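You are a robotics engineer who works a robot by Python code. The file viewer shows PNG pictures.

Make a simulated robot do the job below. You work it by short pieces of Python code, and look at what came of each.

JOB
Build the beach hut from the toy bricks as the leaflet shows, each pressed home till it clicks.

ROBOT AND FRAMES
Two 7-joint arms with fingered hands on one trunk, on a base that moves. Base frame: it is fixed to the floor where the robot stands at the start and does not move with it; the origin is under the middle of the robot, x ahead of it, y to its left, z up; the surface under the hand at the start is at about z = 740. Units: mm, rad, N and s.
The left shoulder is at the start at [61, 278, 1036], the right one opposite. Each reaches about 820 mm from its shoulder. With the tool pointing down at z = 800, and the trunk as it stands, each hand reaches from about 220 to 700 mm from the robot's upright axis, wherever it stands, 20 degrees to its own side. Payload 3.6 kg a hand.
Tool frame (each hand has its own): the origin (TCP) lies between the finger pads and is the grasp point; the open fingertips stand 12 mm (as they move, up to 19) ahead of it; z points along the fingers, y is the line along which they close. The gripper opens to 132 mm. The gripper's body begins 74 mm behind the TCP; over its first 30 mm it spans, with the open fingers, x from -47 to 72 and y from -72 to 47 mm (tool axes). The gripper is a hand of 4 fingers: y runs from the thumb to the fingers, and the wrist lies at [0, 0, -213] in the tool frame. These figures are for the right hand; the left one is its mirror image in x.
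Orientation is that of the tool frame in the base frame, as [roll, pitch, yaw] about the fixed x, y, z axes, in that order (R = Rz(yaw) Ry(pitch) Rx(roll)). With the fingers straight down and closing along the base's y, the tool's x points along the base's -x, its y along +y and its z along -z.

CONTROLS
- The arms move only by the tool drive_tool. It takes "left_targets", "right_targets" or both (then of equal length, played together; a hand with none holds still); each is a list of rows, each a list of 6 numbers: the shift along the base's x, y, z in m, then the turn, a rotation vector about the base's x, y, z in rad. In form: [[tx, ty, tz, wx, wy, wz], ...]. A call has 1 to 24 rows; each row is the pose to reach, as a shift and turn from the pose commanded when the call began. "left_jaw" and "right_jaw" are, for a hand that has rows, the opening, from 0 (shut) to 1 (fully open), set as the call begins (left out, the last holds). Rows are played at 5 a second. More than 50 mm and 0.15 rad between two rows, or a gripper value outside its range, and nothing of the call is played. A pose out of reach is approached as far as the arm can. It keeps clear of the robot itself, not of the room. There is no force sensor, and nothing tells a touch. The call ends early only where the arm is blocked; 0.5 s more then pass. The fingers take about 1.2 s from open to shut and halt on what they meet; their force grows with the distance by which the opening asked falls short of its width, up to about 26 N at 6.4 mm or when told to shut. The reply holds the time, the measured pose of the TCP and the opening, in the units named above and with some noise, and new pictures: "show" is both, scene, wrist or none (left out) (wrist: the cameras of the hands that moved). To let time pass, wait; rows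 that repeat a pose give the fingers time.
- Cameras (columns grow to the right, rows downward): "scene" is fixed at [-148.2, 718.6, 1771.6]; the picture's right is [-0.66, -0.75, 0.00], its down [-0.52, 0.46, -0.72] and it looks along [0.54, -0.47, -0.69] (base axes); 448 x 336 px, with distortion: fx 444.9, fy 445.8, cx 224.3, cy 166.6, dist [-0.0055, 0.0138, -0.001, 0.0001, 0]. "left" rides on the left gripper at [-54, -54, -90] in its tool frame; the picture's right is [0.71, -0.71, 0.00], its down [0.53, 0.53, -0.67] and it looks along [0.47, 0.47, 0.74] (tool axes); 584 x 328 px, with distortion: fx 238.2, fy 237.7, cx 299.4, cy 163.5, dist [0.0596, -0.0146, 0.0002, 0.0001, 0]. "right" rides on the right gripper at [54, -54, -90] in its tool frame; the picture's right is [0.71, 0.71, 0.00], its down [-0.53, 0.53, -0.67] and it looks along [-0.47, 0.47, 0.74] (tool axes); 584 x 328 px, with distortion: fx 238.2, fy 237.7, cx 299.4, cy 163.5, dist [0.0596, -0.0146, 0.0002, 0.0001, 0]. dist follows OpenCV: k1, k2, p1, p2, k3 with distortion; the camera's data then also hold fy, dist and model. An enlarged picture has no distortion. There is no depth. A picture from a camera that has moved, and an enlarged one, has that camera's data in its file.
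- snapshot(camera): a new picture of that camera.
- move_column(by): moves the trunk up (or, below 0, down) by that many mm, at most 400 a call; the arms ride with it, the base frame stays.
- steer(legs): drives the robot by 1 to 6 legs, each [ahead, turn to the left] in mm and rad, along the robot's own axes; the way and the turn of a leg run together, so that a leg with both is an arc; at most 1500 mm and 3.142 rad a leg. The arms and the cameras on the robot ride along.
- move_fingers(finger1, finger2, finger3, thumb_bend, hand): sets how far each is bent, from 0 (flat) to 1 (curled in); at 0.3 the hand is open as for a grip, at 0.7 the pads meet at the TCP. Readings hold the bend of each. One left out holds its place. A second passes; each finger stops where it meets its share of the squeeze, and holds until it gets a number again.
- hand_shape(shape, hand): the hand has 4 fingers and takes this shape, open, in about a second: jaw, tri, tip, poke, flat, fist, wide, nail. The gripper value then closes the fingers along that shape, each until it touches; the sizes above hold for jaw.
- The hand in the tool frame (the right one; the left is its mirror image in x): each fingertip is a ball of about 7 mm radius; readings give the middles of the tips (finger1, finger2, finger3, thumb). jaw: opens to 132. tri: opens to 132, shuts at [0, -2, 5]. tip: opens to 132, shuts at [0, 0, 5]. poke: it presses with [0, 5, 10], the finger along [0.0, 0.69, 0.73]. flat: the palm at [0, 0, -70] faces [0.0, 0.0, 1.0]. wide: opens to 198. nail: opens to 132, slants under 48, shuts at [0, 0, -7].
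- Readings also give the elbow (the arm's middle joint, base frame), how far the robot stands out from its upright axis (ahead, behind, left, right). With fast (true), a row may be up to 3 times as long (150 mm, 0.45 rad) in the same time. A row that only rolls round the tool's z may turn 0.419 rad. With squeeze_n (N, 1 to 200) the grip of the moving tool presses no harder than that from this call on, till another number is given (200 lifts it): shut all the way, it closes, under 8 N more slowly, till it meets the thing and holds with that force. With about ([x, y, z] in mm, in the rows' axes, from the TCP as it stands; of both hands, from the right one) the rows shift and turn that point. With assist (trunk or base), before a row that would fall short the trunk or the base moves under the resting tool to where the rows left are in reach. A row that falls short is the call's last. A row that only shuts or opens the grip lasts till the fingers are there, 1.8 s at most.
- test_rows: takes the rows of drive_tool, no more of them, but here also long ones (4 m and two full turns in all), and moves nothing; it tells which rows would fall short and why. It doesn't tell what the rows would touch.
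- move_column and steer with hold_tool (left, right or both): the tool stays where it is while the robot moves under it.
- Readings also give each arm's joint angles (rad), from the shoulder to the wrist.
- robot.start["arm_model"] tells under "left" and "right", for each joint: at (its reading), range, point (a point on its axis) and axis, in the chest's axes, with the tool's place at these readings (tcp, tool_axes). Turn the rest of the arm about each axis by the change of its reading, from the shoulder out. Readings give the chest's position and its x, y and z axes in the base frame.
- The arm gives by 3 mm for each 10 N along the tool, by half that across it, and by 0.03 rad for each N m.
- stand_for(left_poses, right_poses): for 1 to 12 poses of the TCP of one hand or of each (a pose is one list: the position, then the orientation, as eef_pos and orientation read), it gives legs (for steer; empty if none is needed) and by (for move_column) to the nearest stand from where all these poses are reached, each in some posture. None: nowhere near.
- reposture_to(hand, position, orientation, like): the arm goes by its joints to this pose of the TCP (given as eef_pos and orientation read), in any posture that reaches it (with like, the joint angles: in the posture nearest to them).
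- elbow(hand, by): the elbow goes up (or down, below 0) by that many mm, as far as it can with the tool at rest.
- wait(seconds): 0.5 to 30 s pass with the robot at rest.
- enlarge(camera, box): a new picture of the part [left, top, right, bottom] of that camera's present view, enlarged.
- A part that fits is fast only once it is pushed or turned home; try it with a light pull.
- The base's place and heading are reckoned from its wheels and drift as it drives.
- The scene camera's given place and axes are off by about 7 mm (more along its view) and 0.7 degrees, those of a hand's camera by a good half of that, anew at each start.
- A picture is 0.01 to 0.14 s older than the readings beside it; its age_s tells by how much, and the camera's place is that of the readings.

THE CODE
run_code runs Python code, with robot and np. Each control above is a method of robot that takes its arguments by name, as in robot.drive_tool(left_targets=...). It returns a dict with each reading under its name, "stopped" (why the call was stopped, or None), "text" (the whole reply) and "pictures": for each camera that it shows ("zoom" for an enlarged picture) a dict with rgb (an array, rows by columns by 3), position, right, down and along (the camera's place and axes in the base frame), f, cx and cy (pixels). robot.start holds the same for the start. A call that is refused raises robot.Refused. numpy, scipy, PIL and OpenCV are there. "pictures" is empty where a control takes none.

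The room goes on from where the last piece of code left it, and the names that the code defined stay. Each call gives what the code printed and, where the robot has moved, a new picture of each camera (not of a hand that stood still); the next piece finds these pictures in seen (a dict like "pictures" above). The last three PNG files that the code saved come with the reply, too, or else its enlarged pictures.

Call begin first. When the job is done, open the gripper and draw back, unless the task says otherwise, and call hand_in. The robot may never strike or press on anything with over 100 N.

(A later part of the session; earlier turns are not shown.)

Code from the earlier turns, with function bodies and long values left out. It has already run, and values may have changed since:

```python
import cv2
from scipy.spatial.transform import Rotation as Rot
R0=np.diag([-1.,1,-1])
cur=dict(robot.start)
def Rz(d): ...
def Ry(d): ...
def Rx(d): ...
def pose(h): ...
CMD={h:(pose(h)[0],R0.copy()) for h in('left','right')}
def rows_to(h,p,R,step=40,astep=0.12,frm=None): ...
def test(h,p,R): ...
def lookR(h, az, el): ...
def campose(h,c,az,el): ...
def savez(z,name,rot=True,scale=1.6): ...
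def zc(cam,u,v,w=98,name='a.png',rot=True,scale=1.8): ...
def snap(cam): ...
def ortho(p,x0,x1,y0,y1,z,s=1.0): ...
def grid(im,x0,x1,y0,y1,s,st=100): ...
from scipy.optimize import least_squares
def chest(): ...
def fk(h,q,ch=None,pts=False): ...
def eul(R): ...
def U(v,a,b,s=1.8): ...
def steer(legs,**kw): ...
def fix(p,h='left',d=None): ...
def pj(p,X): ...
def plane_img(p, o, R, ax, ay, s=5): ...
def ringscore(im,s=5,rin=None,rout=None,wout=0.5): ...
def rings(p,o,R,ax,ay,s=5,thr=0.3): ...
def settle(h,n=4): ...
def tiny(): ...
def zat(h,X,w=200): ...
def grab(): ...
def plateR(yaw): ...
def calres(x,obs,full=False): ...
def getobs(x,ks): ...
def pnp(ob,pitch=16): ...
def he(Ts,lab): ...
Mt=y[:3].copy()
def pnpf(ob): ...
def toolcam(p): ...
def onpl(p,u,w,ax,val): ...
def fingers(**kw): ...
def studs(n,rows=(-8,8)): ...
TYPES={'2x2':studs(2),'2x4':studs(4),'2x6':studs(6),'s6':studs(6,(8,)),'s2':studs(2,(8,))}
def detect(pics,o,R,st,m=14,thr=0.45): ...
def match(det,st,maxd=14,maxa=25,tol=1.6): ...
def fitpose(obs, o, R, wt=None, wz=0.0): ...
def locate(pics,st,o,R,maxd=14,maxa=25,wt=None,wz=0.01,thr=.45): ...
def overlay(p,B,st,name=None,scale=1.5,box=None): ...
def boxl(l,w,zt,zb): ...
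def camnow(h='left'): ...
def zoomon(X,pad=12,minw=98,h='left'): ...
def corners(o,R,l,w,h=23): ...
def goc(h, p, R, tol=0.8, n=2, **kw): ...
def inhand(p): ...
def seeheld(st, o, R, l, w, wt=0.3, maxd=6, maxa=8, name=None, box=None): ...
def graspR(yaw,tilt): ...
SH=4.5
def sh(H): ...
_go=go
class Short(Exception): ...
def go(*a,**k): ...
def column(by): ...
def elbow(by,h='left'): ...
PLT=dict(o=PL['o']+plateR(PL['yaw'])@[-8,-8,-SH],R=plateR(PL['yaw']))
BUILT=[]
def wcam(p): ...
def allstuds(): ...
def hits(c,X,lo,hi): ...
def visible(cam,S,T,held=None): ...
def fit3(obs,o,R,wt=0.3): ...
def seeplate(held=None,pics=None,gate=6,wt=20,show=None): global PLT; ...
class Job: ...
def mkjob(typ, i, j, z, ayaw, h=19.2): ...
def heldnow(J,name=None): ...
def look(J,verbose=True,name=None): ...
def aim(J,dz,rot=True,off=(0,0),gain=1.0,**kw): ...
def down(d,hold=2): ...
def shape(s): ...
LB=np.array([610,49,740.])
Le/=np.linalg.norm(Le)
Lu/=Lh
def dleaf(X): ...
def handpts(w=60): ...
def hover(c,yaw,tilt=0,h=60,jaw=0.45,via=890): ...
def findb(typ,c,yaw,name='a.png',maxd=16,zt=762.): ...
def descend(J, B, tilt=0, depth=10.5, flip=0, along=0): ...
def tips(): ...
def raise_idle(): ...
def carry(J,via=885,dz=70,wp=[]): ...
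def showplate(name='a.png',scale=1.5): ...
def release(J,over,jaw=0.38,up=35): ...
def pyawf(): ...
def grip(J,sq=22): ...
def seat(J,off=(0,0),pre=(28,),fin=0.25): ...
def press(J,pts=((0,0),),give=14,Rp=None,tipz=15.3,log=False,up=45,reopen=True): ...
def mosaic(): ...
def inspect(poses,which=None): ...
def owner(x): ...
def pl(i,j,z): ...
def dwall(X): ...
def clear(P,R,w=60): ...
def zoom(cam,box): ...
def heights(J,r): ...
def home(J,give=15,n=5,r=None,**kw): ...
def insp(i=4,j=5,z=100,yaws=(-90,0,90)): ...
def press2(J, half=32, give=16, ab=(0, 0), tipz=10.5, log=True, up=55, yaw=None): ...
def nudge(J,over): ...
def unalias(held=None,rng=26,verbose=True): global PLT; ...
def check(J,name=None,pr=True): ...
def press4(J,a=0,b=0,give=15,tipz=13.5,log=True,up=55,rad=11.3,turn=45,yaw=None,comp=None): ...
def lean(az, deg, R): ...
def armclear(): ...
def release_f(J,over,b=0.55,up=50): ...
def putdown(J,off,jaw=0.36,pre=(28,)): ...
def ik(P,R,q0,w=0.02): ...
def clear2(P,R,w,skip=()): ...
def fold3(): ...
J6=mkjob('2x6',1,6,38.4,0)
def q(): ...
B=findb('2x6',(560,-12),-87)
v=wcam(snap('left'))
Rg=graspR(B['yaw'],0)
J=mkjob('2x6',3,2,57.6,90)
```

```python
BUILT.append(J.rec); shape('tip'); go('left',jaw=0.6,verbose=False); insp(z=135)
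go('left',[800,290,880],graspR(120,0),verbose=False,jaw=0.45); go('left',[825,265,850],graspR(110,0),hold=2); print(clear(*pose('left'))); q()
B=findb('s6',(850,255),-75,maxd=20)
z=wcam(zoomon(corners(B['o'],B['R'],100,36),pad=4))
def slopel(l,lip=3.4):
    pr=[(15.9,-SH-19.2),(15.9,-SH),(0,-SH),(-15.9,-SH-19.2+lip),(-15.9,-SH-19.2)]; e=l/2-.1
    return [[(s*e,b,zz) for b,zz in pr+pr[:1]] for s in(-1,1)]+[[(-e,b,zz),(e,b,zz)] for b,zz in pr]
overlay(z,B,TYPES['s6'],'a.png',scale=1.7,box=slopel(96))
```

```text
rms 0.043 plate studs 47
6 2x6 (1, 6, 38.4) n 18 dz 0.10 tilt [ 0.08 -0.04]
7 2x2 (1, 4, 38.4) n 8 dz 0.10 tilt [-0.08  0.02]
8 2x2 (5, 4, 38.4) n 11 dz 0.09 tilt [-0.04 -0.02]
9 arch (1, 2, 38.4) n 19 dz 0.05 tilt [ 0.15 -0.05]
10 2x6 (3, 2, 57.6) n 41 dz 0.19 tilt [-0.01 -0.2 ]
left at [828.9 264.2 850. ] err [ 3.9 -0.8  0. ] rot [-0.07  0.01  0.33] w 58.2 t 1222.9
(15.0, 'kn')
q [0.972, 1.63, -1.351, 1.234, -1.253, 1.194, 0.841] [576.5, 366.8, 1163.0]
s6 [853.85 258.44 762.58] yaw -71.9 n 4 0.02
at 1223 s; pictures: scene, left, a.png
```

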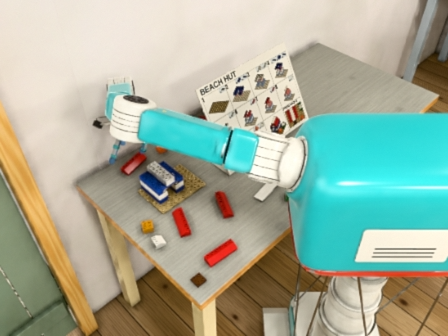

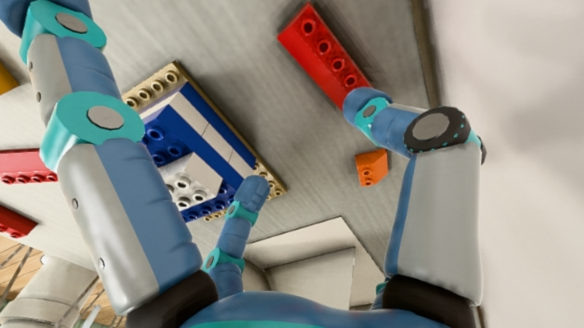

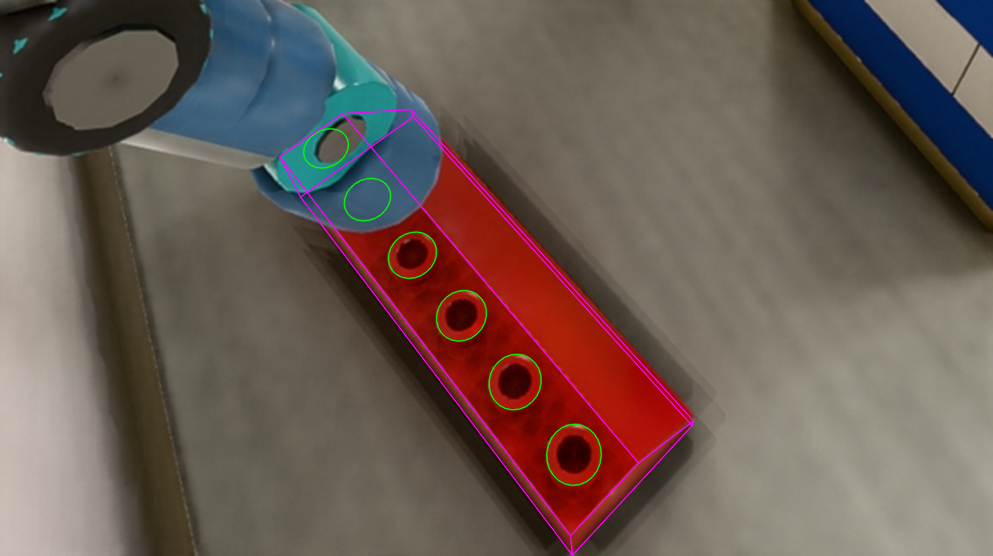

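```python
go('left',[800,280,880],verbose=False); go('left',jaw=0.9,hold=2,verbose=False); fold3(); fingers(finger1=0.18)
Rg=graspR(B['yaw']+270,0); Pg=B['o']+B['R']@[0,5,-11.5]-Rg@[0,0,5.]
print(clear2(Pg,Rg,118), PLT['R'].T@(Pg+Rg@np.array(cur['left_fingertips'][0])-PLT['o']), PLT['R'].T@(Pg+Rg@Mt-PLT['o']))
go('left',[800,280,880],graspR(160,0),verbose=False); go('left',[830,265,860],Rg,verbose=False); go('left',Pg+[-5,0,50],hold=2,step=20); q()
B=findb('s6',B['o'][:2],B['yaw'],maxd=6)
z=wcam(zoomon(corners(B['o'],B['R'],100,36),pad=4)); overlay(z,B,TYPES['s6'],'a.png',scale=1.7,box=slopel(96,4.8))
```

```text
{'finger1': 0.18} 92.9 [0.18, 0.34, 1.0, 0.37] [[-84.5, 0.3, -2.0], [0.1, 65.2, 6.7], [-16.9, -0.2, -38.7], [0.5, -66.2, 5.0]]
(-0.7, 'body') [ 85.47 160.42  12.7 ] [ 23.48 173.56 100.09]
left at [856.1 257.8 804.6] err [ 2.5  -2.2  -1.48] rot [-0.    0.12  0.11] w 92.8 t 1234.8
q [0.941, 1.454, -1.344, 0.977, -1.25, 1.182, 2.276] [594.1, 334.7, 1120.0]
s6 [852.82 257.26 760.95] yaw -72.1 n 6 0.01
at 1235 s; pictures: scene, left, a.png
```

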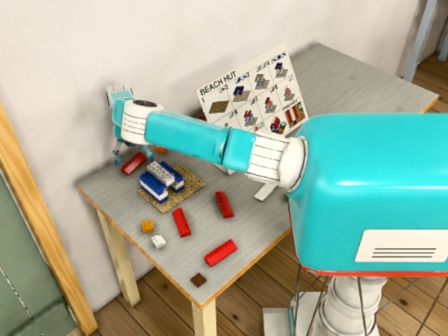

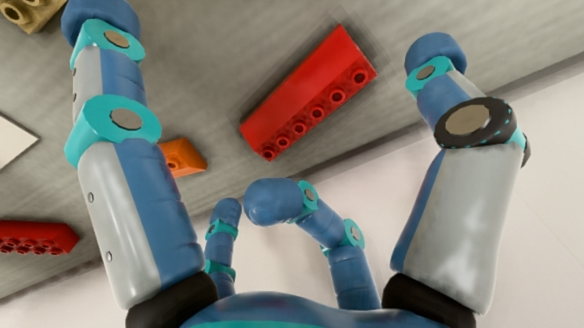

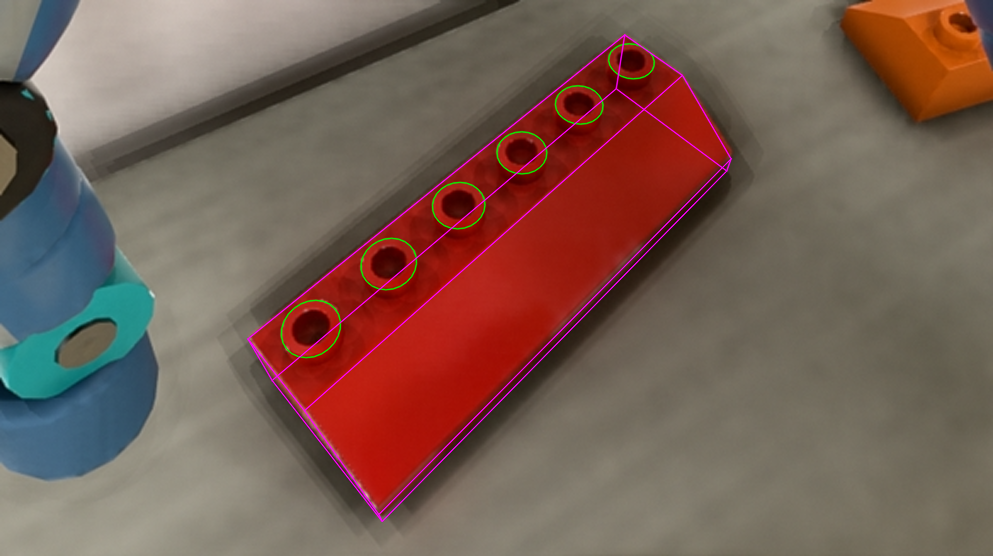

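```python
def prism(l,pr):
    # convex prism along a; pr: profile (b,z), counter-clockwise or not
    e=l/2-.1; pr=np.array(pr,float); c=pr.mean(0); n=len(pr); N=[]
    for k in range(n):
        d=pr[(k+1)%n]-pr[k]; m=np.array([d[1],-d[0]]); m/=np.linalg.norm(m)
        if m@(pr[k]-c)<0: m=-m
        N.append(np.r_[0,m])
    E=[]
    for k in range(n):
        E.append((np.r_[-e,pr[k]],np.r_[e,pr[k]],N[k-1],N[k]))
        for s in(-1,1): E.append((np.r_[s*e,pr[k]],np.r_[s*e,pr[(k+1)%n]],N[k],np.array([s,0,0.])))
    return E
LIP=6.0
def slopeE(l,lip=None):
    lip=lip or LIP; return prism(l,[(15.9,-SH-19.2),(15.9,-SH),(0,-SH),(-15.9,-SH-19.2+lip),(-15.9,-SH-19.2)])
def edgeobs(p,o,R,E,rng=1.2,allvis=False,ming=6,sp=2.0):
    cam=R.T@(p['position']-o); im=cv2.GaussianBlur(p['rgb'].astype('f4'),(0,0),0.8); out=[]
    for ei,(A,Bq,n1,n2) in enumerate(E):
        v=cam-(A+Bq)/2; v/=np.linalg.norm(v); f1,f2=v@n1,v@n2
        if not((f1>0)!=(f2>0) or (allvis and f1>0.15 and f2>0.15)): continue
        L=np.linalg.norm(Bq-A)
        if L<5: continue
        t=np.arange(2,L-1.9,sp)/L; X=A+t[:,None]*(Bq-A); W=o+X@R.T; uv=pj(p,W); d=pj(p,o+Bq@R.T)-pj(p,o+A@R.T); d/=np.linalg.norm(d); nn=np.array([-d[1],d[0]])
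        k=p['f']/np.linalg.norm(W-p['position'],axis=1).mean(); s=np.arange(-rng*k-1,rng*k+1.01,.25)
        G=uv[:,None,None]+s[None,:,None,None]*nn+np.array([-2,0,2])[None,None,:,None]*d
        I=cv2.remap(im,G[...,0].reshape(len(t),-1).astype('f4'),G[...,1].reshape(len(t),-1).astype('f4'),cv2.INTER_LINEAR,borderMode=cv2.BORDER_REPLICATE).reshape(len(t),len(s),3,3).mean(2)
        g=np.linalg.norm(I[:,4:]-I[:,:-4],axis=2); sm=s[2:-2]
        for i in range(len(t)):
            j=g[i].argmax()
            if g[i,j]<ming or j<2 or j>len(sm)-3 or not(3<uv[i,0]<580 and 3<uv[i,1]<324): continue
            lo,hi=max(0,j-4),min(len(sm),j+5); w=np.clip(g[i,lo:hi]-.6*g[i,j],0,None)
            out.append((X[i],uv[i]+nn*(w@sm[lo:hi]/w.sum()),nn,ei))
    return out
def refine(pics,B,st,E,rngs=(1.5,0.7),wt=0.3,allvis=False,wp=0.01):
    o,R=B['o'],B['R']; robs=[]
    if st is not None:
        m=match(detect(pics,o,R,st,m=5),st,3,2); robs=m[2] if m else []
    for rng in rngs:
        eo=[(p,)+tuple(np.array(a) for a in zip(*ob)) for p in pics for ob in[edgeobs(p,o,R,E,rng,allvis)] if ob]
        def T(d): return o+d[:3],Rot.from_rotvec(d[3:6]).as_matrix()@R
        def f(d):
            oo,RR=T(d); r=[]
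            for p,s,uv in robs:
                X=oo+s@RR[:,:2].T; r.append(3*((pj(p,X)-uv)*np.linalg.norm(X-p['position'],axis=1)[:,None]/p['f']).ravel())
            for p,X,uv,nn,ei in eo:
                W=oo+X@RR.T; r.append(((pj(p,W)-uv)*nn).sum(1)*np.linalg.norm(W-p['position'],axis=1)/p['f'])
            return np.r_[np.concatenate(r),wt*d[3:6],wp*d[:3]]
        s=least_squares(f,np.zeros(6),loss='cauchy',f_scale=.12,x_scale=[1,1,1,.01,.01,.01]); o,R=T(s.x)
    ne=sum(len(e[1]) for e in eo); r=s.fun[len(s.fun)-6-ne:-6]; ei=np.concatenate([e[4] for e in eo]) if eo else np.array([])
    return dict(o=o,R=R,rms=float(np.median(np.abs(r))) if ne else 9,n=B.get('n',0),ne=int((np.abs(r)<.25).sum()),yaw=np.degrees(np.arctan2(R[1,0],R[0,0])),by={int(k):(int((ei==k).sum()),round(float(np.median(r[ei==k])),2)) for k in np.unique(ei)})
for lip in(4.8,5.6,6.4):
    F=refine([z],B,TYPES['s6'],slopeE(96,lip),allvis=True); print(lip,F['o'],np.degrees(Rot.from_matrix(B['R'].T@F['R']).as_rotvec()),F['rms'],F['ne'],F['by'])
c=pj(camnow(),B['o']+B['R']@[-44,-12,-18]); zz=wcam(zoom('left',[c[0]-49,c[1]-27,c[0]+49,c[1]+28])); overlay(zz,B,TYPES['s6'],'a.png',scale=1.5,box=slopel(96,6.4))
```

```text
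4.8 [853.57 257.23 759.88] [ 0.13 -0.58 -0.24] 0.0890815183995799 148 {1: (8, -0.17), 3: (46, -0.06), 5: (6, -0.02), 6: (42, 0.06), 8: (5, 0.56), 9: (46, 0.34), 12: (25, 0.01), 13: (14, 0.02)}
5.6 [853.6  257.28 759.82] [ 0.09 -0.71 -0.34] 0.0975281663844142 168 {1: (8, -0.17), 3: (46, -0.05), 5: (6, -0.04), 6: (42, 0.05), 8: (9, 0.58), 9: (46, 0.1), 11: (1, -0.44), 12: (25, -0.02), 13: (14, 0.04)}
6.4 [853.39 257.22 760.09] [ 0.33 -0.65 -0.36] 0.07613273864133081 164 {1: (8, -0.17), 3: (46, -0.01), 5: (6, -0.19), 6: (42, 0.13), 8: (9, 0.22), 9: (46, -0.05), 11: (1, -0.28), 12: (27, 0.06), 13: (14, 0.02)}
at 1235 s; pictures: a.png
```

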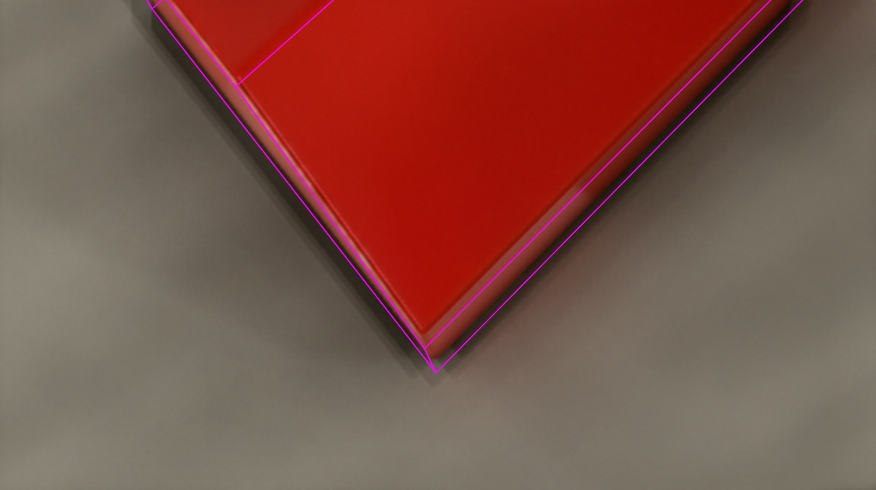

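```python
def descend(J,B,tilt=0,depth=10.5,flip=0,along=0,across=0):
    Rg=graspR(B['yaw']+flip,tilt); ball=B['o']+[0,0,-depth]+B['R'][:,0]*along+B['R'][:,1]*across; Pg=ball-Rg@[0,0,5.]
    goc('left',Pg+[0,0,22],Rg,tol=1.5,n=1); go('left',CMD['left'][0]+[0,0,-22],step=10,hold=2,verbose=False)
    want=Rg.T@(B['o']-Pg)+[0,0.8,0]
    for i in range(3):
        P,Rt=pose('left')
        if i==0: J.H=dict(o=Rt.T@(B['o']-P),R=Rt.T@B['R'])
        else: J.H['R']=Rt.T@B['R']
        H=heldnow(J); d=H['o']-want
        if np.abs(d).max()<0.9 or i==2: break
        assert np.abs(d).max()<8,d
        go('left',CMD['left'][0]+Rt@d,hold=2,verbose=False); J.H=dict(o=want,R=H['R'])
    sh(H)
def heldnow(J,name=None):
    slope=J.typ[0]=='s'
    H,z=seeheld(J.st,J.H['o'],J.H['R'],J.l,J.w,name=name,box=slopel(J.l,6) if slope else boxl(J.l-.2,31.8,-SH,-J.top))
    if H is None or H['n']<min(3 if slope else 4,len(J.st)): raise Exception('held brick not seen')
    J.H=H; J.z=z; return H
J=mkjob('s6',1,2,57.6,-90); print(J.rec)
descend(J,B,flip=270,depth=11.5,across=4.5); heldnow(J,'b.png')
fingers(finger2=0.41,thumb_bend=0.41); sh(heldnow(J))
fingers(finger2=0.44,thumb_bend=0.44); sh(heldnow(J))
go('left',CMD['left'][0]+[0,0,4],step=10,hold=3,verbose=False); tips(); sh(heldnow(J,'a.png'))
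```

```text
{'i': 1, 'j': 2, 'ni': 2, 'nj': 6, 'z': 57.6, 'h': 19.2, 'studs': [(2, 7), (2, 6), (2, 5), (2, 4), (2, 3), (2, 2)], 'typ': 's6'}
o [-4.19  0.64 -6.23] rot [  0.06  -0.33 -89.54] rms 0.008 n 3
{'finger2': 0.41, 'thumb_bend': 0.41} 86.4 [0.18, 0.4, 1.0, 0.43] [[-84.5, 0.3, -2.0], [0.4, 56.4, 6.5], [-16.9, -0.2, -38.7], [0.5, -54.7, 5.3]]
o [-4.    0.56 -6.19] rot [ -0.09  -0.5  -89.35] rms 0.023 n 3
{'finger2': 0.44, 'thumb_bend': 0.44} 83.7 [0.18, 0.41, 1.0, 0.45] [[-84.5, 0.3, -2.0], [-0.5, 54.1, 5.1], [-16.9, -0.2, -38.7], [0.0, -48.9, 6.5]]
o [-3.89  2.63 -6.35] rot [ -0.67  -0.98 -89.16] rms 0.007 n 3
w 83.5 [0.18, 0.41, 1.0, 0.45] [[-84.5, 0.3, -2.0], [-0.5, 55.3, 5.4], [-16.9, -0.2, -38.7], [0.0, -48.9, 6.5]]
o [-3.98  3.1  -6.11] rot [ -1.01  -1.51 -88.87] rms 0.013 n 3
at 1241 s; pictures: scene, left, b.png, a.png
```

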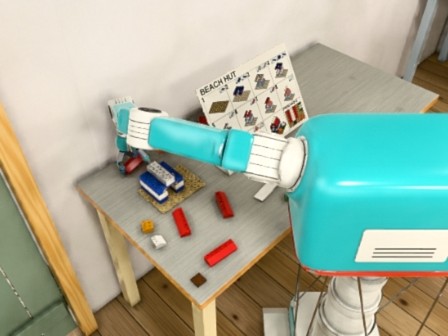

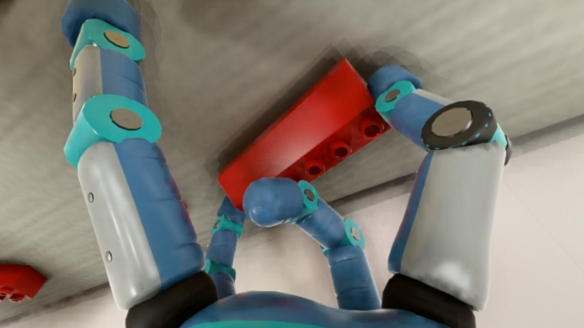

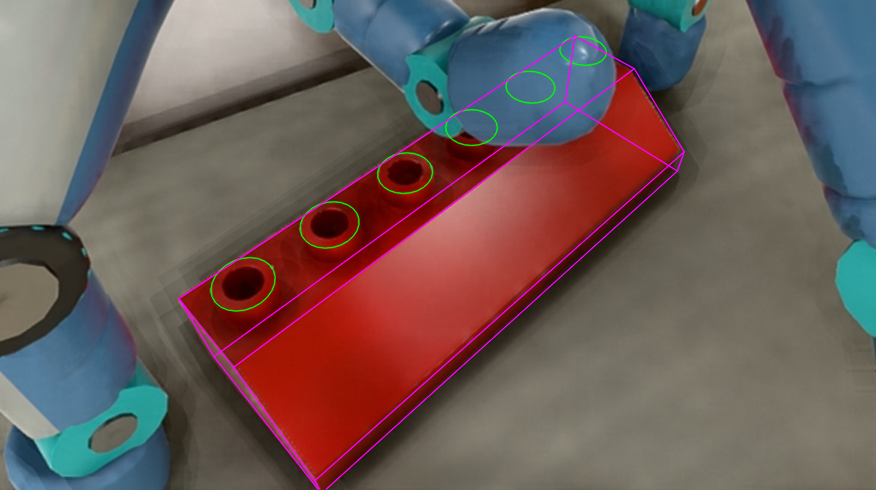

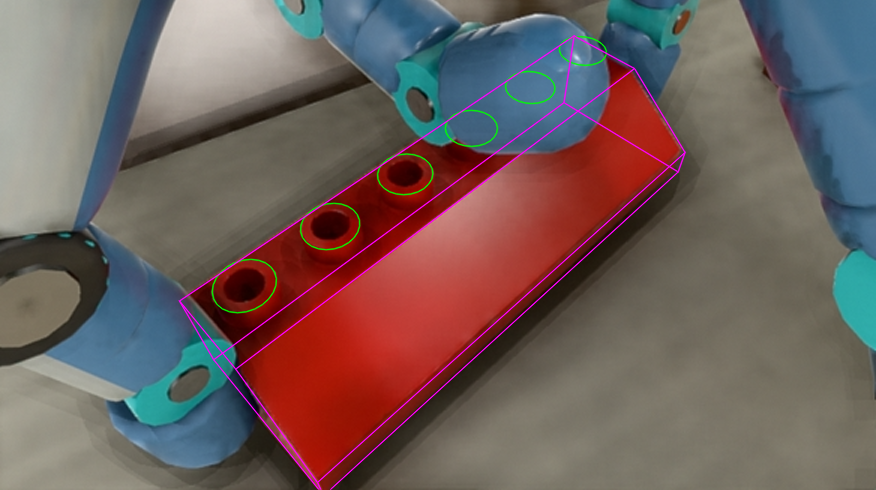

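```python
BEV=0.6
def silE(E,cam,r):
    # silhouette edges, moved in as for edges rounded with radius r
    out=[]
    for A,Bq,n1,n2 in E:
        v=cam-(A+Bq)/2; v/=np.linalg.norm(v); f1,f2=v@n1,v@n2
        if (f1>0)==(f2>0): out.append((A,A,n1,n2)); continue
        m=np.cross(v,Bq-A); m/=np.linalg.norm(m); m*=np.sign(m@(n1+n2))
        s=-r*(n1+n2)/(1+n1@n2)+r*m; out.append((A+s,Bq+s,n1,n2))
    return out
def edgeres(p,o,R,E,r):
    cam=R.T@(p['position']-o); ob=edgeobs(p,o,R,[e for e in silE(E,cam,r) if np.linalg.norm(e[1]-e[0])>0],1.2); res={}
    for X,uv,nn,ei in ob:
        W=o+R@X; sg=np.sign((pj(p,W)-pj(p,o+R@[0,3,-15]))@nn); res.setdefault(ei,[]).append(sg*(uv-pj(p,W))@nn*np.linalg.norm(W-p['position'])/p['f'])
    return {k:(len(v),round(float(np.median(v)),2),round(float(np.std(v)),2)) for k,v in res.items()}
for r in(0,0.6,1.2): print(r,edgeres(z,B['o'],B['R'],slopeE(96,6),r))
_edgeobs=edgeobs
def refineS(pics,B,st,E,wt=3,rngs=(1.5,0.7),r=None):
    cam=B['R'].T@(pics[0]['position']-B['o']); Es=[e for e in silE(E,cam,BEV if r is None else r) if np.linalg.norm(e[1]-e[0])>0]
    return refine(pics,B,st,Es,rngs=rngs,wt=wt)
for r in(0,0.6,1.2):
    F=refineS([z],B,TYPES['s6'],slopeE(96,6),r=r,wt=.3); print(r,F['o']-B['o'],np.degrees(Rot.from_matrix(B['R'].T@F['R']).as_rotvec()),F['ne'],F['by'])
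    F=refineS([J.z],J.H,TYPES['s6'],slopeE(96,6),r=r,wt=.3); sh(F); print(F['by'])
tiny()
```

```text
0 {0: (8, -0.66, 0.28), 1: (46, 0.15, 0.19), 2: (5, -0.1, 0.03), 3: (9, 0.26, 0.17), 4: (1, -0.57, 0.0), 5: (26, -0.63, 0.05), 6: (14, -0.49, 0.11)}
0.6 {0: (8, -0.53, 0.27), 1: (46, 0.35, 0.07), 2: (6, 0.14, 0.02), 3: (9, 0.47, 0.17), 4: (1, -0.72, 0.0), 5: (23, -0.47, 0.06), 6: (14, -0.45, 0.12)}
1.2 {0: (8, -0.5, 0.28), 1: (46, 0.56, 0.07), 2: (6, 0.38, 0.02), 3: (9, 0.74, 0.17), 4: (1, -1.04, 0.0), 5: (25, -0.32, 0.35), 6: (14, -0.42, 0.12)}
0 [ 0.46 -0.09 -0.8 ] [ 0.7  -0.55 -0.28] 97 {0: (8, -0.19), 1: (46, 0.01), 2: (6, -0.2), 3: (9, 0.32), 4: (1, -0.39), 5: (25, 0.02), 6: (14, -0.0)}
o [-4.01  3.02 -5.96] rot [ -2.55   0.01 -89.41] rms 0.033 n 3
{0: (2, -0.21), 1: (25, -0.13), 2: (5, 0.05), 3: (9, 0.05), 4: (2, -0.13), 5: (45, 0.01), 6: (8, 0.02)}
0.6 [ 0.52 -0.18 -0.18] [ 0.02 -0.09 -0.11] 96 {0: (7, -0.08), 1: (46, 0.02), 2: (6, -0.07), 3: (9, 0.45), 4: (1, -0.12), 5: (24, -0.0), 6: (14, -0.02)}
o [-4.12  3.   -6.51] rot [ -1.68  -0.28 -89.51] rms 0.024 n 3
{0: (1, -0.21), 1: (25, 0.0), 2: (4, 0.09), 3: (9, 0.08), 4: (2, -0.2), 5: (45, 0.0), 6: (8, 0.01)}
1.2 [ 0.56 -0.26  0.78] [-1.09  0.29  0.07] 95 {0: (8, -0.09), 1: (46, 0.02), 2: (6, -0.18), 3: (9, 0.2), 4: (1, -0.29), 5: (20, 0.02), 6: (14, 0.04)}
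o [-4.23  3.   -7.35] rot [ -0.34  -0.74 -89.69] rms 0.022 n 3
{0: (1, -0.07), 1: (25, 0.01), 2: (4, -0.05), 3: (9, 0.04), 4: (2, -0.38), 5: (45, 0.0), 6: (9, -0.0)}
at 1241 s; pictures: a.png
```

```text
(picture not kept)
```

```python
def heldnow(J,name=None):
    slope=J.typ[0]=='s'; Rf=getattr(J,'Rfix',None)
    H,z=seeheld(J.st,J.H['o'],J.H['R'] if Rf is None else Rf,J.l,J.w,wt=30 if slope else 0.3,name=name,box=slopel(J.l,6) if slope else boxl(J.l-.2,31.8,-SH,-J.top))
    if H is None or H['n']<min(3 if slope else 4,len(J.st)): raise Exception('held brick not seen')
    J.H=H; J.z=z; return H
J.Rfix=Rot.from_rotvec(np.radians([-1.1,-0.3,-89.5])).as_matrix()@R0; sh(heldnow(J))
go('left',CMD['left'][0]+[-12,0,50],step=12,verbose=False); go('left',[825,280,880],step=15,verbose=False); sh(heldnow(J))
go('left',[760,300,890],graspR(150,0),step=20,astep=.1,verbose=False)
carry(J,via=890,dz=50); q(); look(J); showplate()
```

```text
o [-3.91  3.07 -5.95] rot [ -1.11  -0.3  -89.33] rms 0.007 n 3
o [-4.52  3.21 -2.9 ] rot [ -1.12  -0.31 -89.43] rms 0.032 n 3
q [0.799, 2.025, -1.285, 1.916, -1.319, 0.997, 0.864]
q [0.799, 2.025, -1.285, 1.916, -1.319, 0.997, 0.864] [502.8, 425.4, 1236.1]
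e [ 1.54  1.84 50.56] er [ 0.18 -0.02 -0.17] | hand [-4.85  3.06 -3.23] 3 0.06 | plate [612.97 308.31 744.26] 23 0.12 | give [ 2.14 -2.03 -0.91]
at 1249 s; pictures: scene, left, a.png
```

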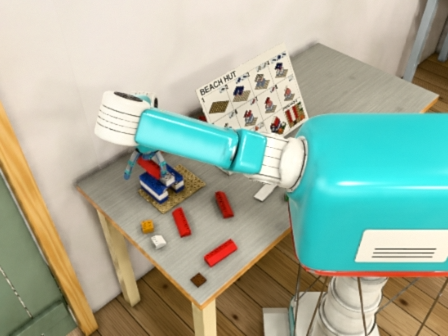

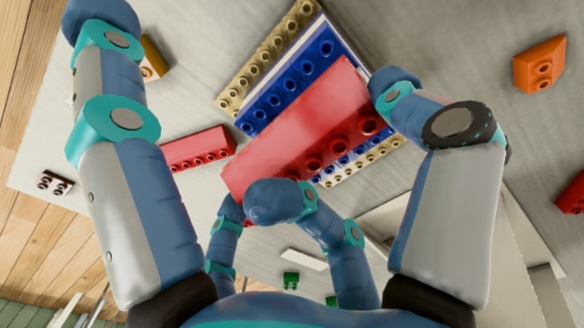

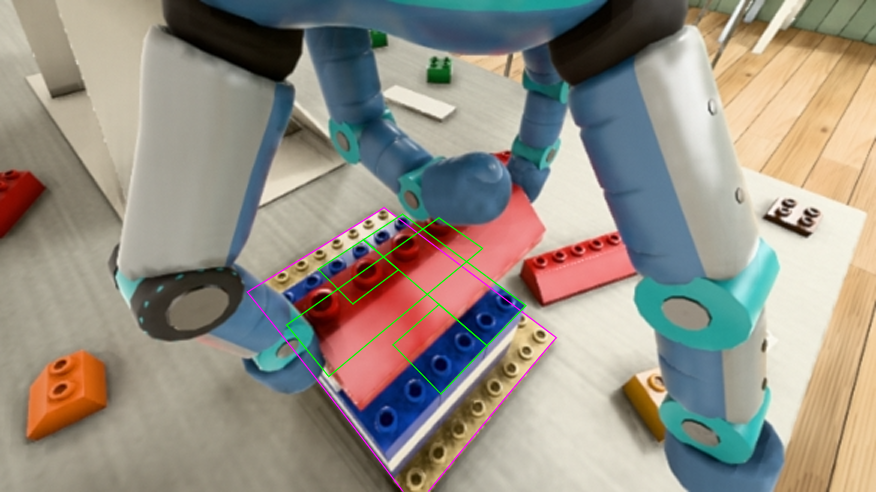

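```python
tips(); sh(heldnow(J,'a.png'))
F=refineS([J.z],J.H,TYPES['s6'],slopeE(96,6),wt=.3); sh(F); print(F['by'])
```

```text
w 83.5 [0.18, 0.41, 1.0, 0.45] [[-84.5, 0.3, -2.0], [-0.5, 55.3, 5.4], [-16.9, -0.2, -38.7], [0.0, -48.9, 6.5]]
o [-4.6   3.28 -2.9 ] rot [ -1.08  -0.27 -89.35] rms 0.048 n 3
o [-4.81  3.2  -3.65] rot [ -3.2    2.53 -90.06] rms 0.044 n 3
{0: (2, 0.19), 1: (26, 0.02), 2: (3, -0.53), 3: (9, 0.02), 4: (2, -0.13), 5: (46, 0.01), 6: (10, 0.02)}
at 1249 s; pictures: a.png
```

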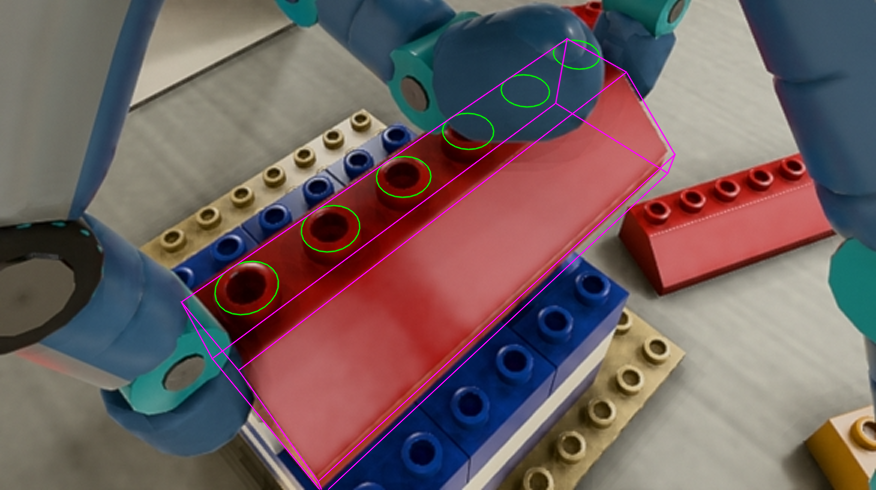

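```python
def reroll(J,name=None):
    heldnow(J); F=refineS([J.z],J.H,J.st,slopeE(J.l,6),wt=.3); F=refineS([J.z],F,J.st,slopeE(J.l,6),wt=.3); sh(F)
    J.Rfix=F['R']; sh(heldnow(J,name))
reroll(J)
aim(J,30,off=(-2,0),step=10); look(J); reroll(J,'a.png'); look(J)
```

```text
o [-4.7   3.21 -3.62] rot [ -3.01   2.25 -90.05] rms 0.049 n 3
o [-4.77  3.08 -2.78] rot [ -3.     2.25 -89.51] rms 0.009 n 3
e [-0.25 -0.22 29.01] er [ 0.02 -0.1   0.22] | hand [-4.7   3.16 -2.67] 3 0.04 | plate [612.83 308.35 744.61] 25 0.12 | give [ 1.69 -3.78 -1.25]
o [-4.77  3.11 -3.47] rot [ -3.31   2.21 -89.88] rms 0.027 n 3
o [-4.66  3.13 -2.75] rot [ -3.29   2.24 -89.6 ] rms 0.040 n 3
e [-0.13 -0.26 29.09] er [-0.16 -0.28  0.3 ] | hand [-4.66  3.13 -2.76] 3 0.04 | plate [612.83 308.35 744.61] 25 0.12 | give [ 1.69 -3.78 -1.25]
at 1251 s; pictures: scene, left, a.png
```

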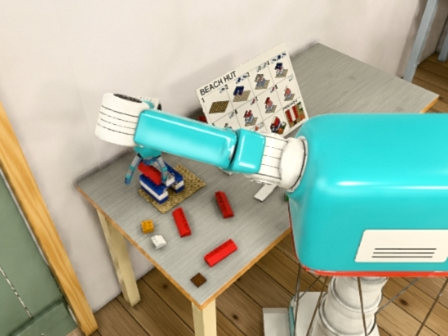

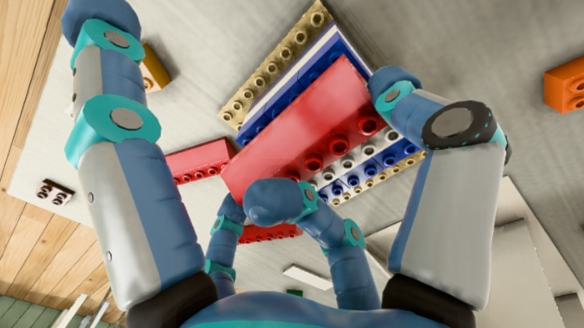

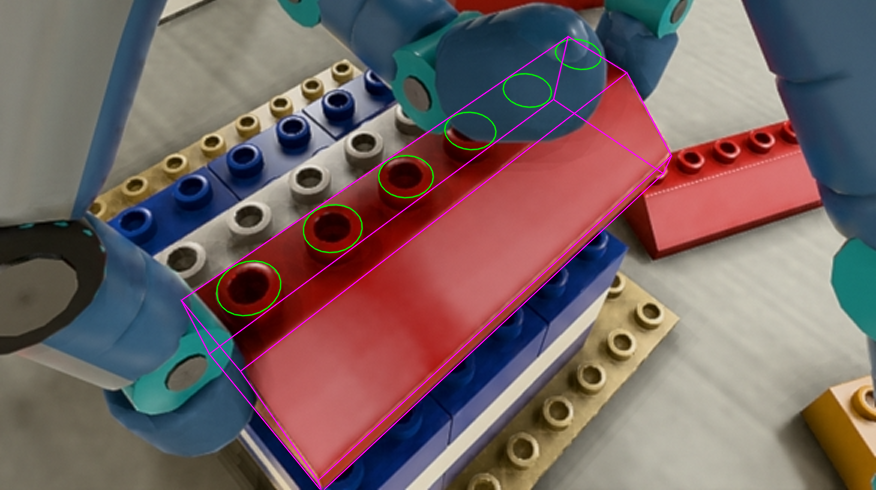

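```python
ok,over=seat(J,off=(-1.8,0)); ok,over=nudge(J,over); print(ok)
heldnow(J,'a.png'); sh(refineS([J.z],J.H,J.st,slopeE(J.l,6),wt=.3))
```

```text
high [-1.91  0.24 27.95] [-0.18 -0.26 -0.23]
above [-0.34  0.26  6.63] [ 0.14  0.22 -0.27] hand [-4.63  3.11 -2.78]
seated e [0.06 0.12 3.29] er [ 0.15  0.32 -0.27] over 4.7 hand z -4.1
True
o [-4.54  3.46 -4.58] rot [ -2.71   1.57 -89.88] rms 0.021 n 3
at 1259 s; pictures: scene, left, a.png
```

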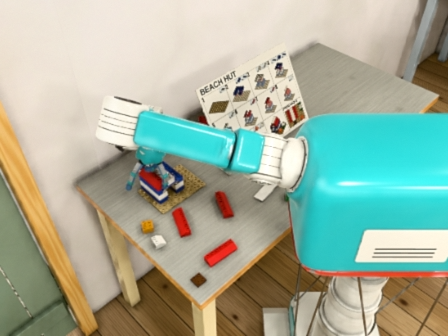

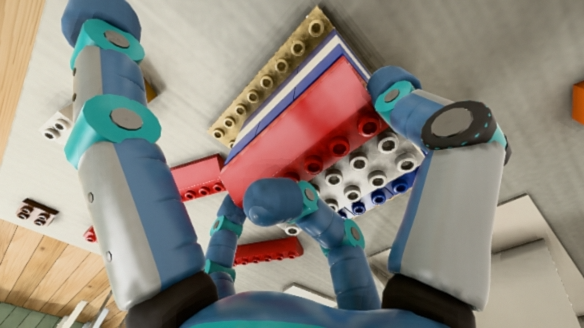

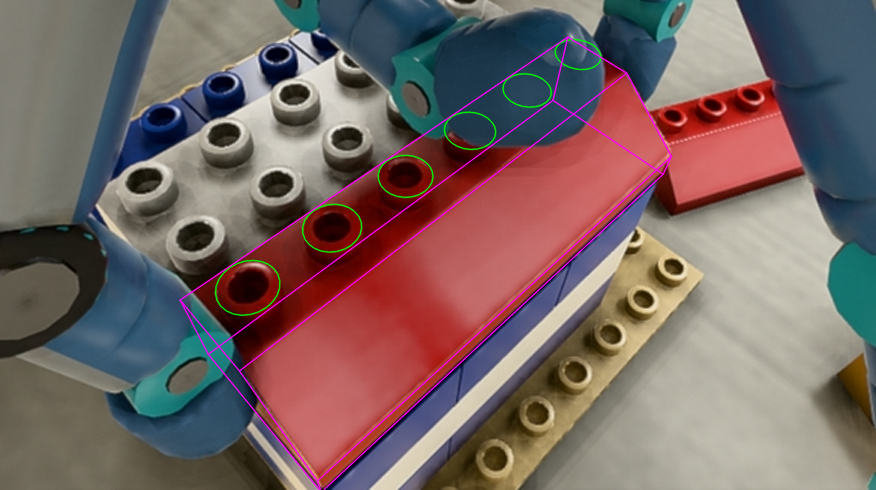

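```python
def press2(J,half=24,give=16,ab=(0,8),tipz=13,log=True,up=55,yaw=None,comp=(0,1.5),across=False):
    Rc=CMD['left'][1]; yc=np.degrees(np.arctan2(-Rc[1,0],-Rc[0,0])); a=PLT['R']@J.Rl[:,0]; ya=np.degrees(np.arctan2(a[1],a[0]))+(0 if across else 90)
    yw=ya+180*np.round(((yc if yaw is None else yaw)-ya)/180); Rp=graspR(yw,0)
    def at(): return PLT['o']+PLT['R']@(J.ol+J.Rl@[ab[0],ab[1],0])
    if cur['left_shape']!='tip': shape('tip')
    go('left',at()+[0,0,45],Rp,verbose=False,step=20,jaw=(2*half-13)/132,hold=2,squeeze_n=200)
    go('left',at()+[0,0,tipz+12],Rp,step=12,hold=3,verbose=False)
    for i in range(4):
        seeplate(held=(PLT['o']+PLT['R']@(J.ol+[0,0,3]),PLT['R']@J.Rl,J.l,J.w,J.top))
        c=at()+[0,0,tipz]; e=c+[0,0,9]-pose('left')[0]
        if np.abs(e[:2]).max()<0.6 or i==3: break
        go('left',CMD['left'][0]+e*0.9,hold=2,verbose=False)
    P0=pose('left')[0]; zoff=P0[2]-CMD['left'][0][2]; L=[]; xy0=CMD['left'][0][:2].copy(); g=0; comp=np.array(comp,float)
    while g<give-0.6 and CMD['left'][0][2]+zoff>c[2]-give-5:
        d=min(2.5,give-g); go('left',np.r_[xy0+comp*max(0,g+(d if g>1 else 0))/15,CMD['left'][0][2]-d],verbose=False,hold=1,step=1.5)
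        P=pose('left')[0]; g=P[2]-CMD['left'][0][2]-zoff; L.append((round(P[2]-c[2],1),round(g,1)))
        if P[2]-c[2]<-6: print('slipped?'); break
    go('left',hold=2,verbose=False); P=pose('left')[0]
    if log: print('press2',ab,[tuple(map(float,l)) for l in L],'drift',(P-c)[:2])
    go('left',np.r_[xy0,P[2]-zoff+1],step=2.0,verbose=False)
    go('left',np.r_[xy0,at()[2]+up],step=10,verbose=False,hold=1); go('left',jaw=0.8,hold=2,verbose=False)
def checkS(J,name=None):
    BUILT.append(J.rec)
    try: unalias()
    finally: BUILT.pop()
    ms=mosaic(); seeplate(held=(PLT['o']+PLT['R']@(J.ol+[0,0,2]),PLT['R']@J.Rl,J.l,J.w,J.top),pics=ms)
    o=PLT['o']+PLT['R']@(J.ol+[0,0,1]); R=PLT['R']@J.Rl
    z=wcam(zoomon(corners(o,R,J.l,J.w,20),pad=6)); m=match(detect([z]+ms[:4],o,R,J.st,m=8),J.st,5,3)
    def pts(x,s):
        L=np.c_[s,np.full(len(s),J.top)]; L=L+np.cross([x[1],x[2],0],L)+[0,0,x[0]-J.top]; return PLT['o']+(J.ol+L@J.Rl.T)@PLT['R'].T
    def f(x): return np.r_[np.concatenate([((pj(p,pts(x,s))-uv)*np.linalg.norm(o-p['position'])/p['f']).ravel() for p,s,uv in m[2]]),.1*x[1:]]
    s=least_squares(f,np.zeros(3),loss='soft_l1',f_scale=.08,x_scale=[1,.01,.01]); x=s.x
    C=np.array([[a*J.l/2,b*16,0] for a in(-1,1) for b in(-1,1)]); h=x[0]+np.cross([x[1],x[2],0],C)[:,2]
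    print('dz %.2f roll %.2f pitch %.2f'%(x[0],*np.degrees(x[1:])),'corners (-a lip,-a back,+a lip,+a back)',h,'rms %.2f'%np.std(s.fun),'n',len(s.fun)//2,'plate',PLT['o'],PLT['n'],'%.2f'%PLT['rms'])
    if name: overlay(z,dict(o=PLT['o']+PLT['R']@J.ol,R=R),J.st,name,scale=1.2,box=slopel(J.l,6))
    return h
release_f(J,over,b=0.36,up=60); shape('tip'); go('left',jaw=0.8,hold=2,verbose=False); checkS(J)
press2(J,give=17); h=checkS(J,'a.png')
```

```text
dz 3.27 roll -0.80 pitch 0.11 corners (-a lip,-a back,+a lip,+a back) [3.59 3.15 3.4  2.96] rms 0.04 n 13 plate [612.3  309.25 743.86] 38 0.09
press2 (0, 8) [(5.5, -0.6), (6.3, 2.7), (6.1, 5.0), (5.1, 6.5), (5.1, 9.0), (4.6, 11.0), (-3.2, 5.7), (-1.5, 9.9), (0.7, 14.6), (1.1, 17.4)] drift [-3.78  0.43]
plate shift [-0.55  4.95] votes 36 next 31
dz -0.14 roll -0.25 pitch -0.17 corners (-a lip,-a back,+a lip,+a back) [-0.22 -0.36  0.07 -0.07] rms 0.04 n 14 plate [619.42 311.4  744.39] 35 0.13
at 1286 s; pictures: scene, left, a.png
```

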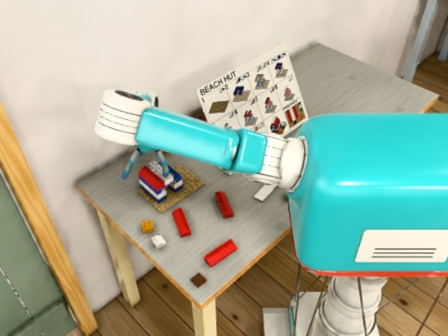

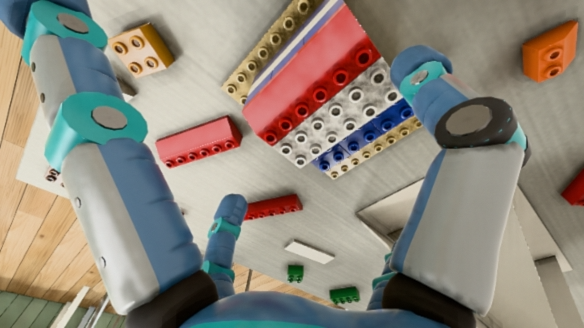

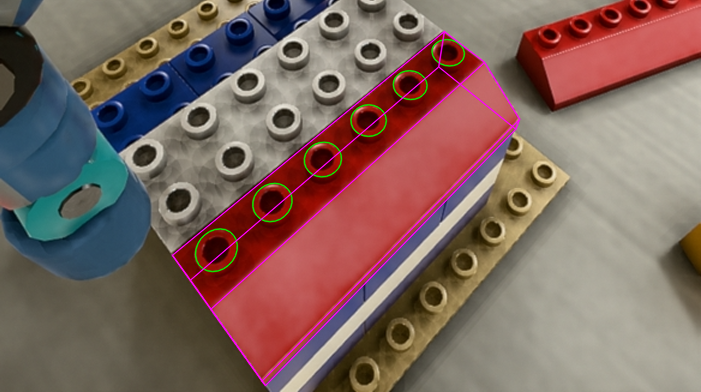

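```python
BUILT.append(J.rec); insp(z=135)
go('left',[800,190,880],graspR(130,0),verbose=False,jaw=0.42,hold=2); fold3(); fingers(finger1=0.18)
Rg=graspR(171.7,0); Pg=np.array([856.5-4.5,142.3,755]); print(clear2(Pg,Rg,56))
go('left',[815,170,860],Rg,verbose=False); go('left',Pg+[-4,0,50],step=15,hold=2); q(); print(armclear())
z=wcam(zoomon(corners(np.array([856.5,141.7,761.5]),Rz(81.7),50,50),pad=4)); B=locate([z],TYPES['s2'],[856.5,141.7,761.3],Rz(81.7),8,15,wz=0.1); print(B)
overlay(z,B,TYPES['s2'],'a.png',scale=1.2,box=slopel(32,6))
```

```text
!! None ['left hand out of reach, approached as far as the arm can: row 1 (row 1: joint 2, 7 at its end (1 is at the shoulder); short by 2.0 mm and 0.105 rad)']
Traceback (most recent call last):
  File "code111", line 2, in <module>
    BUILT.append(J.rec); insp(z=135)
                         ~~~~^^^^^^^
  File "code63", line 4, in insp
    py=pyawf(); inspect([(pl(i,j,z),graspR(py+y,0)) for y in yaws])
                ~~~~~~~^^^^^^^^^^^^^^^^^^^^^^^^^^^^^^^^^^^^^^^^^^^^
  File "code59", line 11, in inspect
    go('left',P,R,hold=3,verbose=False); T=seeplate(); T=seeplate(pics=mosaic(),gate=2); V.append(T)
    ~~^^^^^^^^^^^^^^^^^^^^^^^^^^^^^^^^^
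  File "code37", line 5, in go
    if not _go(*a,**k): raise Short()
                        ^^^^^^^^^^^^^
Short
at 1293 s; pictures: scene, left
```

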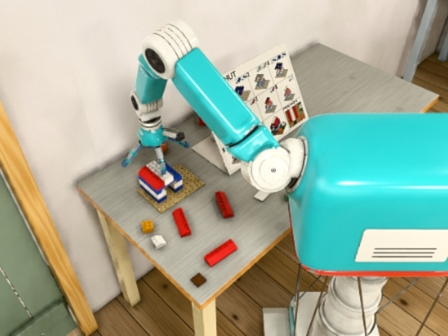

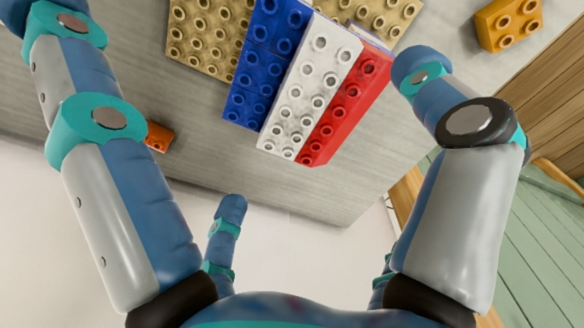

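```python
q()
def go(h,p=None,R=None,**k):
    if R is not None and h=='left':
        w=Rot.from_matrix(R@CMD[h][1].T).as_rotvec()
        if abs(w[2])>1.6 and abs(cur['left_joint angles'][6]+w[2])>2.95:
            half=(w[2]-2*np.pi*np.sign(w[2]))/2; pm=CMD[h][0] if p is None else (CMD[h][0]+np.array(p))/2
            if not _go(h,pm,Rz(np.degrees(half))@CMD[h][1],verbose=False): raise Short()
    if not _go(h,p,R,**k): raise Short()
    return True
go('left',None,graspR(150,0),verbose=False); q(); go('left',None,graspR(93,0),verbose=False); elbow(-200); q()
insp(z=135,yaws=(90,0,-90)); q(); tiny()
```

```text
q [-0.627, 2.546, -0.347, 1.822, -0.314, 0.565, 3.03] [528.7, 279.1, 1318.5]
q [-0.387, 2.227, -0.271, 1.85, -0.97, 0.777, 1.71] [518.9, 366.6, 1287.0]
elbow [504.5, 427.3, 1215.5] [1.489, 1.991, -1.876, 1.911, -1.382, 1.107, 0.885] [0.2 1.8 1.5]
q [1.489, 1.991, -1.876, 1.911, -1.382, 1.107, 0.885] [504.5, 427.3, 1215.5]
rms 0.039 plate studs 42
6 2x6 (1, 6, 38.4) n 10 dz 0.05 tilt [ 0.13 -0.03]
8 2x2 (5, 4, 38.4) n 10 dz 0.07 tilt [ 0.   -0.03]
9 arch (1, 2, 38.4) n 9 dz -0.04 tilt [ 0.11 -0.07]
10 2x6 (3, 2, 57.6) n 41 dz 0.14 tilt [-0.01 -0.09]
11 s6 (1, 2, 57.6) n 20 dz 0.18 tilt [-0.1   0.16]
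q [1.321, 1.984, -1.705, 1.915, -1.365, 1.107, -2.257] [508.8, 425.6, 1218.9]
at 1310 s; pictures: scene, left, a.png
```

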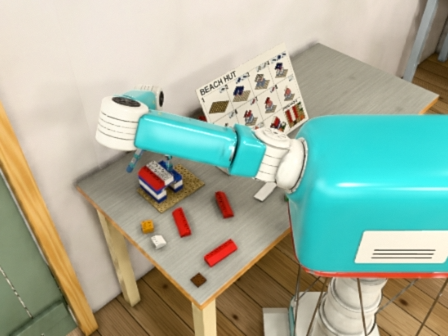

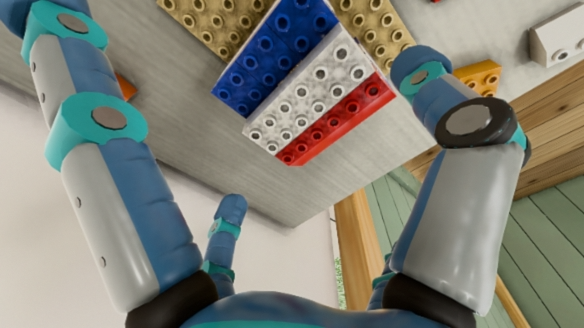

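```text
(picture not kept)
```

```python
go('left',None,graspR(20,0),verbose=False); go('left',[760,220,890],graspR(120,0),verbose=False,jaw=0.42,hold=2); fold3(); fingers(finger1=0.18)
Rg=graspR(171.7,0); Pg=np.array([856.5-4.5,142.3,755]); c=clear2(Pg,Rg,56); print(c); assert c[0]>5
go('left',[815,170,870],Rg,verbose=False); go('left',Pg+[-4,0,50],step=15,hold=2); q(); print(armclear())
z=wcam(zoomon(corners(np.array([856.5,141.7,761.5]),Rz(81.7),50,50),pad=4)); B=locate([z],TYPES['s2'],[856.5,141.7,761.3],Rz(81.7),8,15,wz=0.1); print(B)
overlay(z,B,TYPES['s2'],'a.png',scale=1.2,box=slopel(32,6))
```

```text
{'finger1': 0.18} 78.2 [0.17, 0.54, 1.0, 0.53] [[-86.5, -0.2, -1.6], [0.6, 33.6, 4.5], [-17.1, 0.3, -39.9], [-0.5, -34.6, 4.8]]
(12.9, 'body')
left at [848.3 144.9 805.3] err [0.3 2.6 0.3] rot [ 0.14 -0.08 -0.18] w 77.5 t 1326.6
q [1.262, 1.325, -1.688, 1.068, -1.201, 1.122, 2.051] [616.1, 273.7, 1134.4]
121
{'o': array([856.95, 145.42, 761.95]), 'R': array([[ 0.14, -0.99,  0.  ],
       [ 0.99,  0.14,  0.  ],
       [-0.  ,  0.  ,  1.  ]]), 'rms': np.float64(0.0070469581497600514), 'n': 2, 'yaw': np.float64(81.89954121470464)}
at 1327 s; pictures: scene, left, a.png
```

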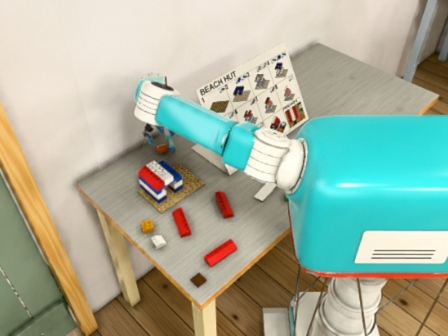

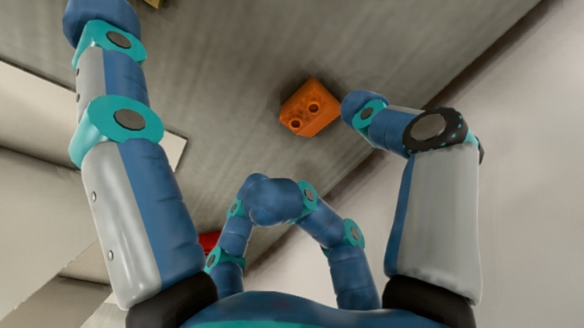

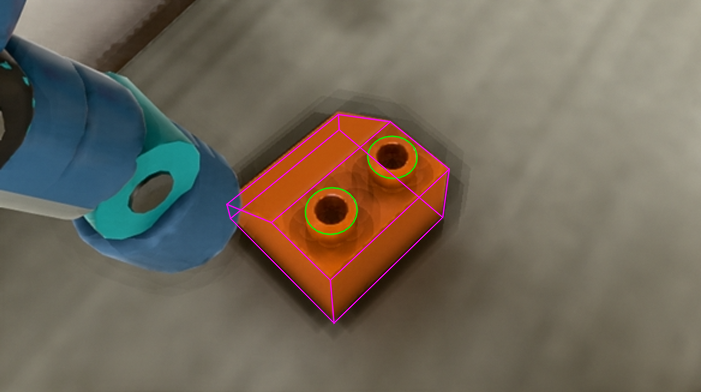

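```python
SMOOTH=[False]
_rows_to=rows_to
def rows_to(h,p,R,step=40,astep=0.12,frm=None):
    rows=_rows_to(h,p,R,step,astep,frm)
    if SMOOTH[0] and 1<len(rows)<=14:
        n=int(np.ceil(len(rows)*1.5)); l=np.array(rows[-1]); t=np.arange(1,n+1)/n; rows=[list(l*s) for s in t*t*(3-2*t)]
    return rows
def gs(p=None,R=None,step=25,astep=.1,**k):
    p0,Rr=CMD['left']; p=p0 if p is None else np.array(p,float); R=Rr if R is None else R; w=Rot.from_matrix(R@Rr.T).as_rotvec()
    n=int(np.ceil(max(np.linalg.norm(p-p0)/step,np.linalg.norm(w)/astep)/13.5)); SMOOTH[0]=True
    try:
        for i in range(1,max(n,1)+1): go('left',p0+(p-p0)*i/max(n,1),Rot.from_rotvec(w*i/max(n,1)).as_matrix()@Rr,step=step,astep=astep,verbose=False,**k)
    finally: SMOOTH[0]=False
Jo=mkjob('s2',8,0,19.2,90); print(Jo.rec)
descend(Jo,B,flip=90,depth=12.5,across=4.5)
fingers(finger2=0.60,thumb_bend=0.60); fingers(finger2=0.63,thumb_bend=0.63); sh(heldnow(Jo))
gs(CMD['left'][0]+[0,0,4],hold=3); tips(); sh(heldnow(Jo))
gs(CMD['left'][0]+[-10,5,50],step=10); sh(heldnow(Jo,'a.png'))
```

```text
{'i': 8, 'j': 0, 'ni': 2, 'nj': 2, 'z': 19.2, 'h': 19.2, 'studs': [(8, 0), (8, 1)], 'typ': 's2'}
Traceback (most recent call last):
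  File "code114", line 16, in <module>
    descend(Jo,B,flip=90,depth=12.5,across=4.5)
    ~~~~~~~^^^^^^^^^^^^^^^^^^^^^^^^^^^^^^^^^^^^
  File "code104", line 10, in descend
    H=heldnow(J); d=H['o']-want
  File "code106", line 5, in heldnow
    if H is None or H['n']<min(3 if slope else 4,len(J.st)): raise Exception('held brick not seen')
                                                             ^^^^^^^^^^^^^^^^^^^^^^^^^^^^^^^^^^^^^^
Exception: held brick not seen
at 1328 s; pictures: scene, left, 2238_zoom.png
```

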